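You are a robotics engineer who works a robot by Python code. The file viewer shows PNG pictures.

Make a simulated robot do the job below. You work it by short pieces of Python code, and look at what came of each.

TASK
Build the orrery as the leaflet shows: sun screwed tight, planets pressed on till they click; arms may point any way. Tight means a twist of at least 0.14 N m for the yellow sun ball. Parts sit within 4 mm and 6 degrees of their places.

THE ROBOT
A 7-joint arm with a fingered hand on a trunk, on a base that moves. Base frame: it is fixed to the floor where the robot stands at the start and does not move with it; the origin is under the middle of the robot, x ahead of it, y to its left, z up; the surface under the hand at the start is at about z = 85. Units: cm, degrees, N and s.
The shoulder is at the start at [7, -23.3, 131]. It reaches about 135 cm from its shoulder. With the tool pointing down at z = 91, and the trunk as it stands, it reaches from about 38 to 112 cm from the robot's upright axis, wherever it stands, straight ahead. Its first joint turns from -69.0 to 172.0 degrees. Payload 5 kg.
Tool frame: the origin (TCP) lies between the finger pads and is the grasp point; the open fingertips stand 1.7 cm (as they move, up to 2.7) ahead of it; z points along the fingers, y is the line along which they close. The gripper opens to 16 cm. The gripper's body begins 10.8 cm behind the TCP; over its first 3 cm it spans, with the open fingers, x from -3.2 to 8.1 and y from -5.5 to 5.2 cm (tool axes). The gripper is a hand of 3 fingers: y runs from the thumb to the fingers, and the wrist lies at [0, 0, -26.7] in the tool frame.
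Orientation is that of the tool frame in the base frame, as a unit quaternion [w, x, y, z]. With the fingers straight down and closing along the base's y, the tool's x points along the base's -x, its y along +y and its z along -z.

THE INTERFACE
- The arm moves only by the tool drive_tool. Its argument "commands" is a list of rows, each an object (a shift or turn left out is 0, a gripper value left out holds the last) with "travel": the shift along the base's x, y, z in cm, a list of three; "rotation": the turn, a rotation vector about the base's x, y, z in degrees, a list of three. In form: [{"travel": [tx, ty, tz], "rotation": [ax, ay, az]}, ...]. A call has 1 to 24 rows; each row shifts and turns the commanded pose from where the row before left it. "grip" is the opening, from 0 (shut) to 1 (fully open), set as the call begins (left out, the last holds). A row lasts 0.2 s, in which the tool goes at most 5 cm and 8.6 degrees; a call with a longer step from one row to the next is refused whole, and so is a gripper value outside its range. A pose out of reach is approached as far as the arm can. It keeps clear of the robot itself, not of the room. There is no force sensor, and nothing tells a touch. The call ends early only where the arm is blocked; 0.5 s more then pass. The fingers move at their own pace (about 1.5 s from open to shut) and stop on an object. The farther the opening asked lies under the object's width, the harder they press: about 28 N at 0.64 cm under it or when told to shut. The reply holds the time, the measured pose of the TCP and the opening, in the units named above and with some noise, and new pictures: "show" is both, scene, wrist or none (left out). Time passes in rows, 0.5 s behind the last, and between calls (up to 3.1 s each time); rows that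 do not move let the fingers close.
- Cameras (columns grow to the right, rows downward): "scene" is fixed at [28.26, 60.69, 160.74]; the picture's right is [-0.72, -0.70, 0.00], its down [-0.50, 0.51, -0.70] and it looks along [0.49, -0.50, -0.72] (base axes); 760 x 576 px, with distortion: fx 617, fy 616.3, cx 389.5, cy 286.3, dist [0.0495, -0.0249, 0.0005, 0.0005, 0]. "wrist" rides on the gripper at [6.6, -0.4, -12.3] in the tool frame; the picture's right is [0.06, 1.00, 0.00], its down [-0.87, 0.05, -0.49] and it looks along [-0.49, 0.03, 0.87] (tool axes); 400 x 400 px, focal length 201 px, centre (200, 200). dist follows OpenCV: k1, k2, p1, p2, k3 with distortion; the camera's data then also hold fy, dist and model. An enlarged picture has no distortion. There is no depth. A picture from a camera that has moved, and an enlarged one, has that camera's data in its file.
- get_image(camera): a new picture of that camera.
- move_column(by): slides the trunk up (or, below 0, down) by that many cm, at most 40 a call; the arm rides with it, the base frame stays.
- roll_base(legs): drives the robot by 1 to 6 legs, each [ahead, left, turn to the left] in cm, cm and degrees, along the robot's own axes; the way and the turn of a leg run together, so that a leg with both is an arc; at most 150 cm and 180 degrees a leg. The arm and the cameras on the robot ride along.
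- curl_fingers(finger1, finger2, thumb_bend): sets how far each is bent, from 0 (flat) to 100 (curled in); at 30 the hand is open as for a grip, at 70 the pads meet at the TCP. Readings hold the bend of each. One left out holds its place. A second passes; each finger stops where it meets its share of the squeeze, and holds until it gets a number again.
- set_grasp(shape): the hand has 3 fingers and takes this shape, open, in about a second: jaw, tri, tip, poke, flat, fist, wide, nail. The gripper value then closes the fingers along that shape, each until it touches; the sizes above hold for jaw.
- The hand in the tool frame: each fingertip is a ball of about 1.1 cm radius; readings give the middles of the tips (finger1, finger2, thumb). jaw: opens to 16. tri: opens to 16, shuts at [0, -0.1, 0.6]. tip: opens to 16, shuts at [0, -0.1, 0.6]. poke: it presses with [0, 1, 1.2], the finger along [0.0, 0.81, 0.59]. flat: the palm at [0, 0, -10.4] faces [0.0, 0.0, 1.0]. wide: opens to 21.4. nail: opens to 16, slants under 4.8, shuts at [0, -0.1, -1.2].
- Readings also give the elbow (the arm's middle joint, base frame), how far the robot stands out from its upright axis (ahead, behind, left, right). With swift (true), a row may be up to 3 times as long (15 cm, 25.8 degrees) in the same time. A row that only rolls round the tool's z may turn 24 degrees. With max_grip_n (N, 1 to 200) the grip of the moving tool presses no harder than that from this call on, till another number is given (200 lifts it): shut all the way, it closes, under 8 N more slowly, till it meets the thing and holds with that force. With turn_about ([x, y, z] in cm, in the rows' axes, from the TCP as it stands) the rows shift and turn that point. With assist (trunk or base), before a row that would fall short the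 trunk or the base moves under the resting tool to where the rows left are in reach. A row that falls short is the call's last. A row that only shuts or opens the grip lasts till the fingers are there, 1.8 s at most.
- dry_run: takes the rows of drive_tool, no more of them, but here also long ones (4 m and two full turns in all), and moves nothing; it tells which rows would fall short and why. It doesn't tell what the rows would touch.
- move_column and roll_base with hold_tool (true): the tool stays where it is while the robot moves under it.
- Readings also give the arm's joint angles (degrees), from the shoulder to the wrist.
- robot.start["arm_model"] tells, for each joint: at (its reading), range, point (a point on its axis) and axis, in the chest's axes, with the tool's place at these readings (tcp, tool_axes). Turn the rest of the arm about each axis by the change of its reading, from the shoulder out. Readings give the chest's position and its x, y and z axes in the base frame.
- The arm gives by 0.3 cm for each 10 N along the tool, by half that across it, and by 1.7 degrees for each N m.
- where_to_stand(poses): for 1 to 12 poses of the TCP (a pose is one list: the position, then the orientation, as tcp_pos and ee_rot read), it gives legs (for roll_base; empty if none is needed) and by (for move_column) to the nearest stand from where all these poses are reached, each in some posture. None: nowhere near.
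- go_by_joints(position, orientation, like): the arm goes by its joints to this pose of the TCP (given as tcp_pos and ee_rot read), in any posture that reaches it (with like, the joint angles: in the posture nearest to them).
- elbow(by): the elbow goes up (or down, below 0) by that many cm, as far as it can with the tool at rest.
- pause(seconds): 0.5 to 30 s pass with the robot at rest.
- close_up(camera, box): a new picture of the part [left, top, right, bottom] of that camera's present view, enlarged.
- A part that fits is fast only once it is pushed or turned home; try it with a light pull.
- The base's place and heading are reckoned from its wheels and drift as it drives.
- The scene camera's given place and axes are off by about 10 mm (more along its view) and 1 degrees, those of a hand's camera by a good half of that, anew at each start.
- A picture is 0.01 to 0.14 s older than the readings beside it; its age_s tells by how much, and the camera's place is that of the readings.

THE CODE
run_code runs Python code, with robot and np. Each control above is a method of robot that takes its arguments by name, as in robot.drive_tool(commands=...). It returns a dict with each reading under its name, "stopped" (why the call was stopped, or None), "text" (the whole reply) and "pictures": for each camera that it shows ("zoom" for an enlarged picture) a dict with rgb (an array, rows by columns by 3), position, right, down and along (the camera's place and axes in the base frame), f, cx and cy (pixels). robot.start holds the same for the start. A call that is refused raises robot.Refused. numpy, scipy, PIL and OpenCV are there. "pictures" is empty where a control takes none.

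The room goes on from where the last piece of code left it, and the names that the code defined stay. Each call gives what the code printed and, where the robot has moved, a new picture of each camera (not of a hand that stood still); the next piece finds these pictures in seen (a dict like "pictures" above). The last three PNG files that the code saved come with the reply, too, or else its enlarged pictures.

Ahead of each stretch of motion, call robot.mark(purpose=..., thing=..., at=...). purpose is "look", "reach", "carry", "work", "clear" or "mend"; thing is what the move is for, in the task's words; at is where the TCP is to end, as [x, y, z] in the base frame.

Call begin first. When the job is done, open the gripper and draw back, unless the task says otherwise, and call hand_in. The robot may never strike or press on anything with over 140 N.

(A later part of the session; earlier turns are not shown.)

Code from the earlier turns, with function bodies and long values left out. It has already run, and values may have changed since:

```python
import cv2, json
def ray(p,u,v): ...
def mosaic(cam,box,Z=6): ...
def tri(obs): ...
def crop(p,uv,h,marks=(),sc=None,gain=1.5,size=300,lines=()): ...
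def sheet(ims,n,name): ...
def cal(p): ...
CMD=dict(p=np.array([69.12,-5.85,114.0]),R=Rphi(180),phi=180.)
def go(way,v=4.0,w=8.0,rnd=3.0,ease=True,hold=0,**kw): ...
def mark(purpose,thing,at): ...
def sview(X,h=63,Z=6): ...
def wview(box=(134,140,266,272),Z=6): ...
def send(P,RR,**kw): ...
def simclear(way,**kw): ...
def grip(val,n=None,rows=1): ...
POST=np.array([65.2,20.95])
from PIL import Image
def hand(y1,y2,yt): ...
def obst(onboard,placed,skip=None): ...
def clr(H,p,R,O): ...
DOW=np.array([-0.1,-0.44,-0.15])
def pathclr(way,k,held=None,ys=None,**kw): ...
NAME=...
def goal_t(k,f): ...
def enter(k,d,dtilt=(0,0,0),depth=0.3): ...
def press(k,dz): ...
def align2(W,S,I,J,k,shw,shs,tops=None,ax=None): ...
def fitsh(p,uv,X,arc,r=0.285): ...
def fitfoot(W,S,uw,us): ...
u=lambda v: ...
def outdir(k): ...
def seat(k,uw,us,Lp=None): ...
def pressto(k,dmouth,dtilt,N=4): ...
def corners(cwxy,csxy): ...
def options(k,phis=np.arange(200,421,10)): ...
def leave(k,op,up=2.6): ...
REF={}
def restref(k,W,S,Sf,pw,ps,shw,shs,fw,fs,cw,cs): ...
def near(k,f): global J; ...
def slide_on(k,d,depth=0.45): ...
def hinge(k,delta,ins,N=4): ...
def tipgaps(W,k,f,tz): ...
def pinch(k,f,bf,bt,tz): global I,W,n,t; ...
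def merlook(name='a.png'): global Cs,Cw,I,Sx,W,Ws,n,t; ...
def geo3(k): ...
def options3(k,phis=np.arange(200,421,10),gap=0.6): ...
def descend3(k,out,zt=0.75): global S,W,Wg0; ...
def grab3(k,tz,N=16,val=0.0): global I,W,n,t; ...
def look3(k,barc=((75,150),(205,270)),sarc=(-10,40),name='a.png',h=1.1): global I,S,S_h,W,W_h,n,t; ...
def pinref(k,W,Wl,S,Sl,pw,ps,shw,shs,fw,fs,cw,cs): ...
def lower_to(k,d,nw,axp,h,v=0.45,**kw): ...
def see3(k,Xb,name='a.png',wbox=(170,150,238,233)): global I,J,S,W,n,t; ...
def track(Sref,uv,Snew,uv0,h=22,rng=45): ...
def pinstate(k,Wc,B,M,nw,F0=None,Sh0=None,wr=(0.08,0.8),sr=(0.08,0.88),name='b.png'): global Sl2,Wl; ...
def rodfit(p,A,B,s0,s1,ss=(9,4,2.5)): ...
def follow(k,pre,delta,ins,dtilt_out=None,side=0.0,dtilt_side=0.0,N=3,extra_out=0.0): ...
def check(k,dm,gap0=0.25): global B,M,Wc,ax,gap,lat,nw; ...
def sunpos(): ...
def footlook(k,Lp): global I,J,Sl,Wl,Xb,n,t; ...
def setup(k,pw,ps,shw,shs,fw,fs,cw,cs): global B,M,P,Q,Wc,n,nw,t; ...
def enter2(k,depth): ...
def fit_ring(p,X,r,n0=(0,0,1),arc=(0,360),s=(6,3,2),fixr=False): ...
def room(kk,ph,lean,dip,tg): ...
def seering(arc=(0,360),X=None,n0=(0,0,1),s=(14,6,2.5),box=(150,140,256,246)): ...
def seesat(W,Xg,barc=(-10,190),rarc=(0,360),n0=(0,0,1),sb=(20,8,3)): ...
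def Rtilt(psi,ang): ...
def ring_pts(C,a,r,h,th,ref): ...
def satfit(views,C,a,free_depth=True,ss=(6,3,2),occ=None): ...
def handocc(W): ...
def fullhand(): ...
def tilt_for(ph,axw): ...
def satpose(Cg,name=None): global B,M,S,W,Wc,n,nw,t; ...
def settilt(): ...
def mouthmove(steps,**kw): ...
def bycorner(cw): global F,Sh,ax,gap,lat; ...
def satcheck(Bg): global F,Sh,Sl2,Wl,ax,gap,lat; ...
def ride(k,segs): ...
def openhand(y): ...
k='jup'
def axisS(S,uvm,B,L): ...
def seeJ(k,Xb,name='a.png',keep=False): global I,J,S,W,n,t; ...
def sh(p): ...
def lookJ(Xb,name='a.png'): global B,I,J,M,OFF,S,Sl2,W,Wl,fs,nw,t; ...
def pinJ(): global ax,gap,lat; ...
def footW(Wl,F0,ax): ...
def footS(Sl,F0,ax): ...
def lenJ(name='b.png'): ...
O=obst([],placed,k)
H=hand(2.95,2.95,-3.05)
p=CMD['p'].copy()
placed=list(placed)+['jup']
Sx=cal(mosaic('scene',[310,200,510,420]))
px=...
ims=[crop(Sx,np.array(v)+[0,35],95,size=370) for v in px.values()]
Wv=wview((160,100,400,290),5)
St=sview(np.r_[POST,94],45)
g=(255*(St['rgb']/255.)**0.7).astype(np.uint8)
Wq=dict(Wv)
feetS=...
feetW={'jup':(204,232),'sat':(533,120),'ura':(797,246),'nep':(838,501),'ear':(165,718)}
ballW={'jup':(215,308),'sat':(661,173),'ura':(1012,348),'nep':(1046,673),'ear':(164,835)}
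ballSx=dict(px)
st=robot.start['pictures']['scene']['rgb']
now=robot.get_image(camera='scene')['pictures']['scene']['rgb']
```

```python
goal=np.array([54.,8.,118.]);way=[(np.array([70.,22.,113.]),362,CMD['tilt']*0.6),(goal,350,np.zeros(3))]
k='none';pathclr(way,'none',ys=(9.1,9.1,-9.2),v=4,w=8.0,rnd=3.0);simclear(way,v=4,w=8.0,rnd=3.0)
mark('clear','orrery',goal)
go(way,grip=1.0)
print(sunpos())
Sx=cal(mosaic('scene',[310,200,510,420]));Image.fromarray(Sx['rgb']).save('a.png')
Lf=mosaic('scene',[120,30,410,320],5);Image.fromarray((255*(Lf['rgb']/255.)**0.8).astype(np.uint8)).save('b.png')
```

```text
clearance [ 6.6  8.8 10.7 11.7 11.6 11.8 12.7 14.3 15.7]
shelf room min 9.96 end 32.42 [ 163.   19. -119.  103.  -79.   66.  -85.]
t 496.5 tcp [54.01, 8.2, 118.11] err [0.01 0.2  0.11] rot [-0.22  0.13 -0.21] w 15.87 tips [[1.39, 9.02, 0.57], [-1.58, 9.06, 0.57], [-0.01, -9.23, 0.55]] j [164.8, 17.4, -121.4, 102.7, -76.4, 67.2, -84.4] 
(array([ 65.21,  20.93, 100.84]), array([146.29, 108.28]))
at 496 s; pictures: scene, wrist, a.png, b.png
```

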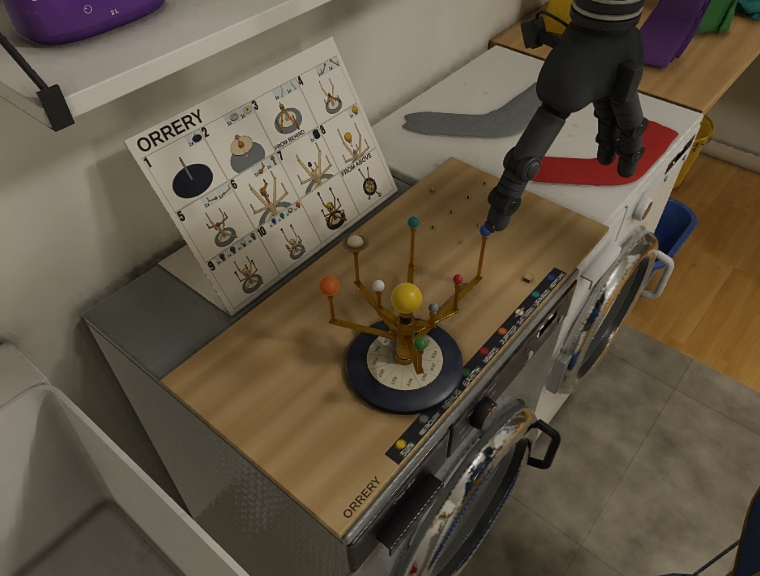

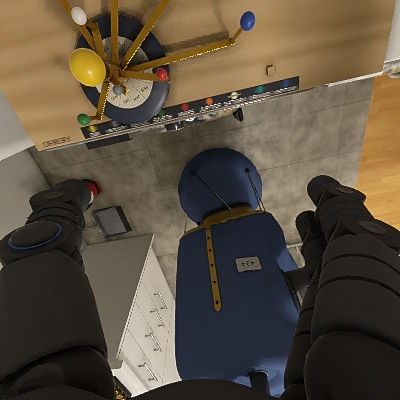

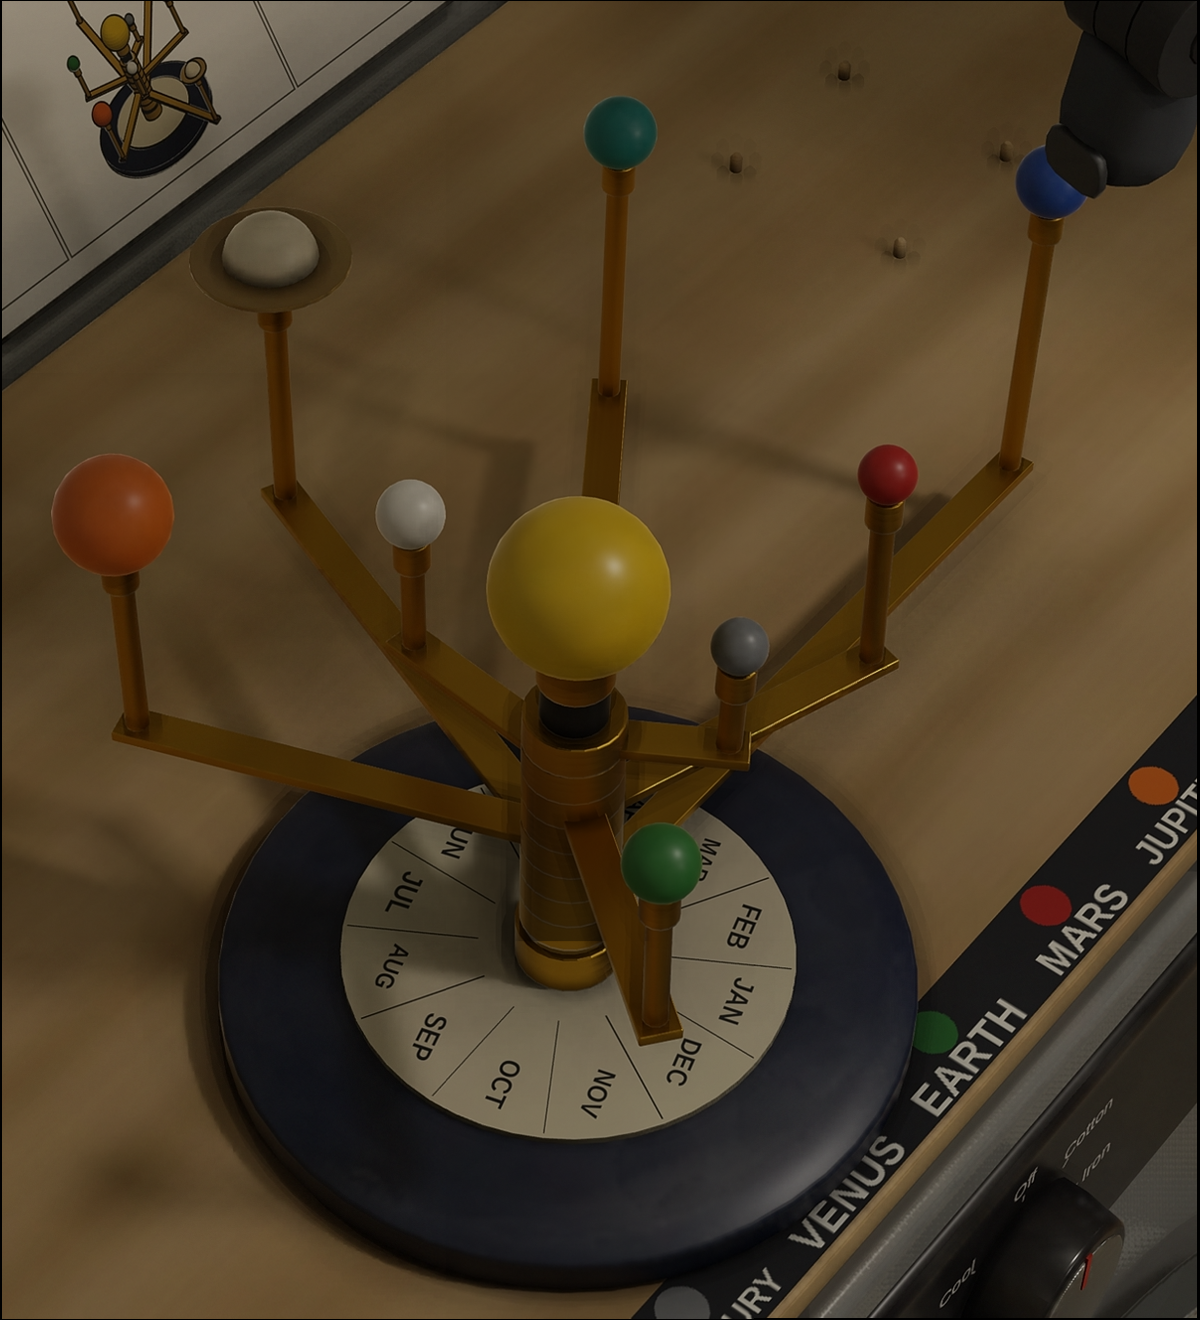

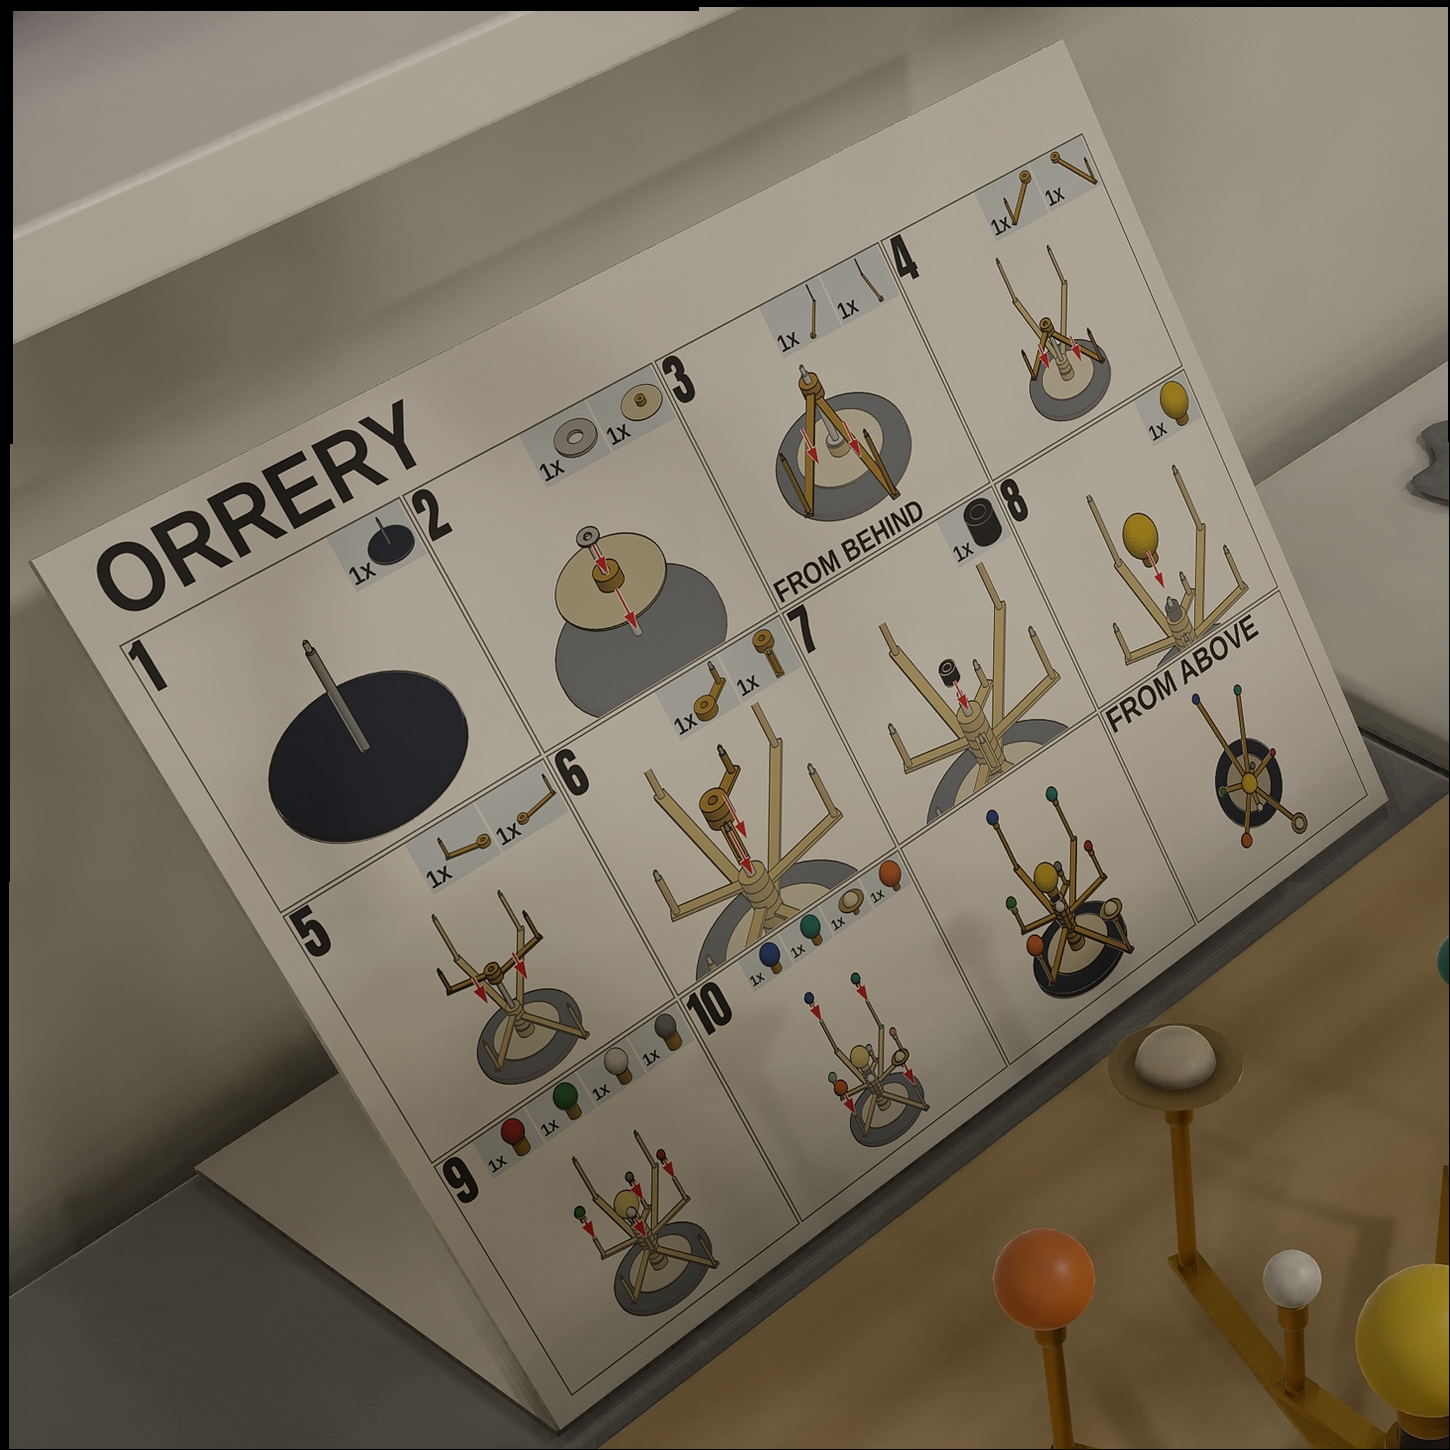

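Request:
hand_in()

```text
Handed in.
```

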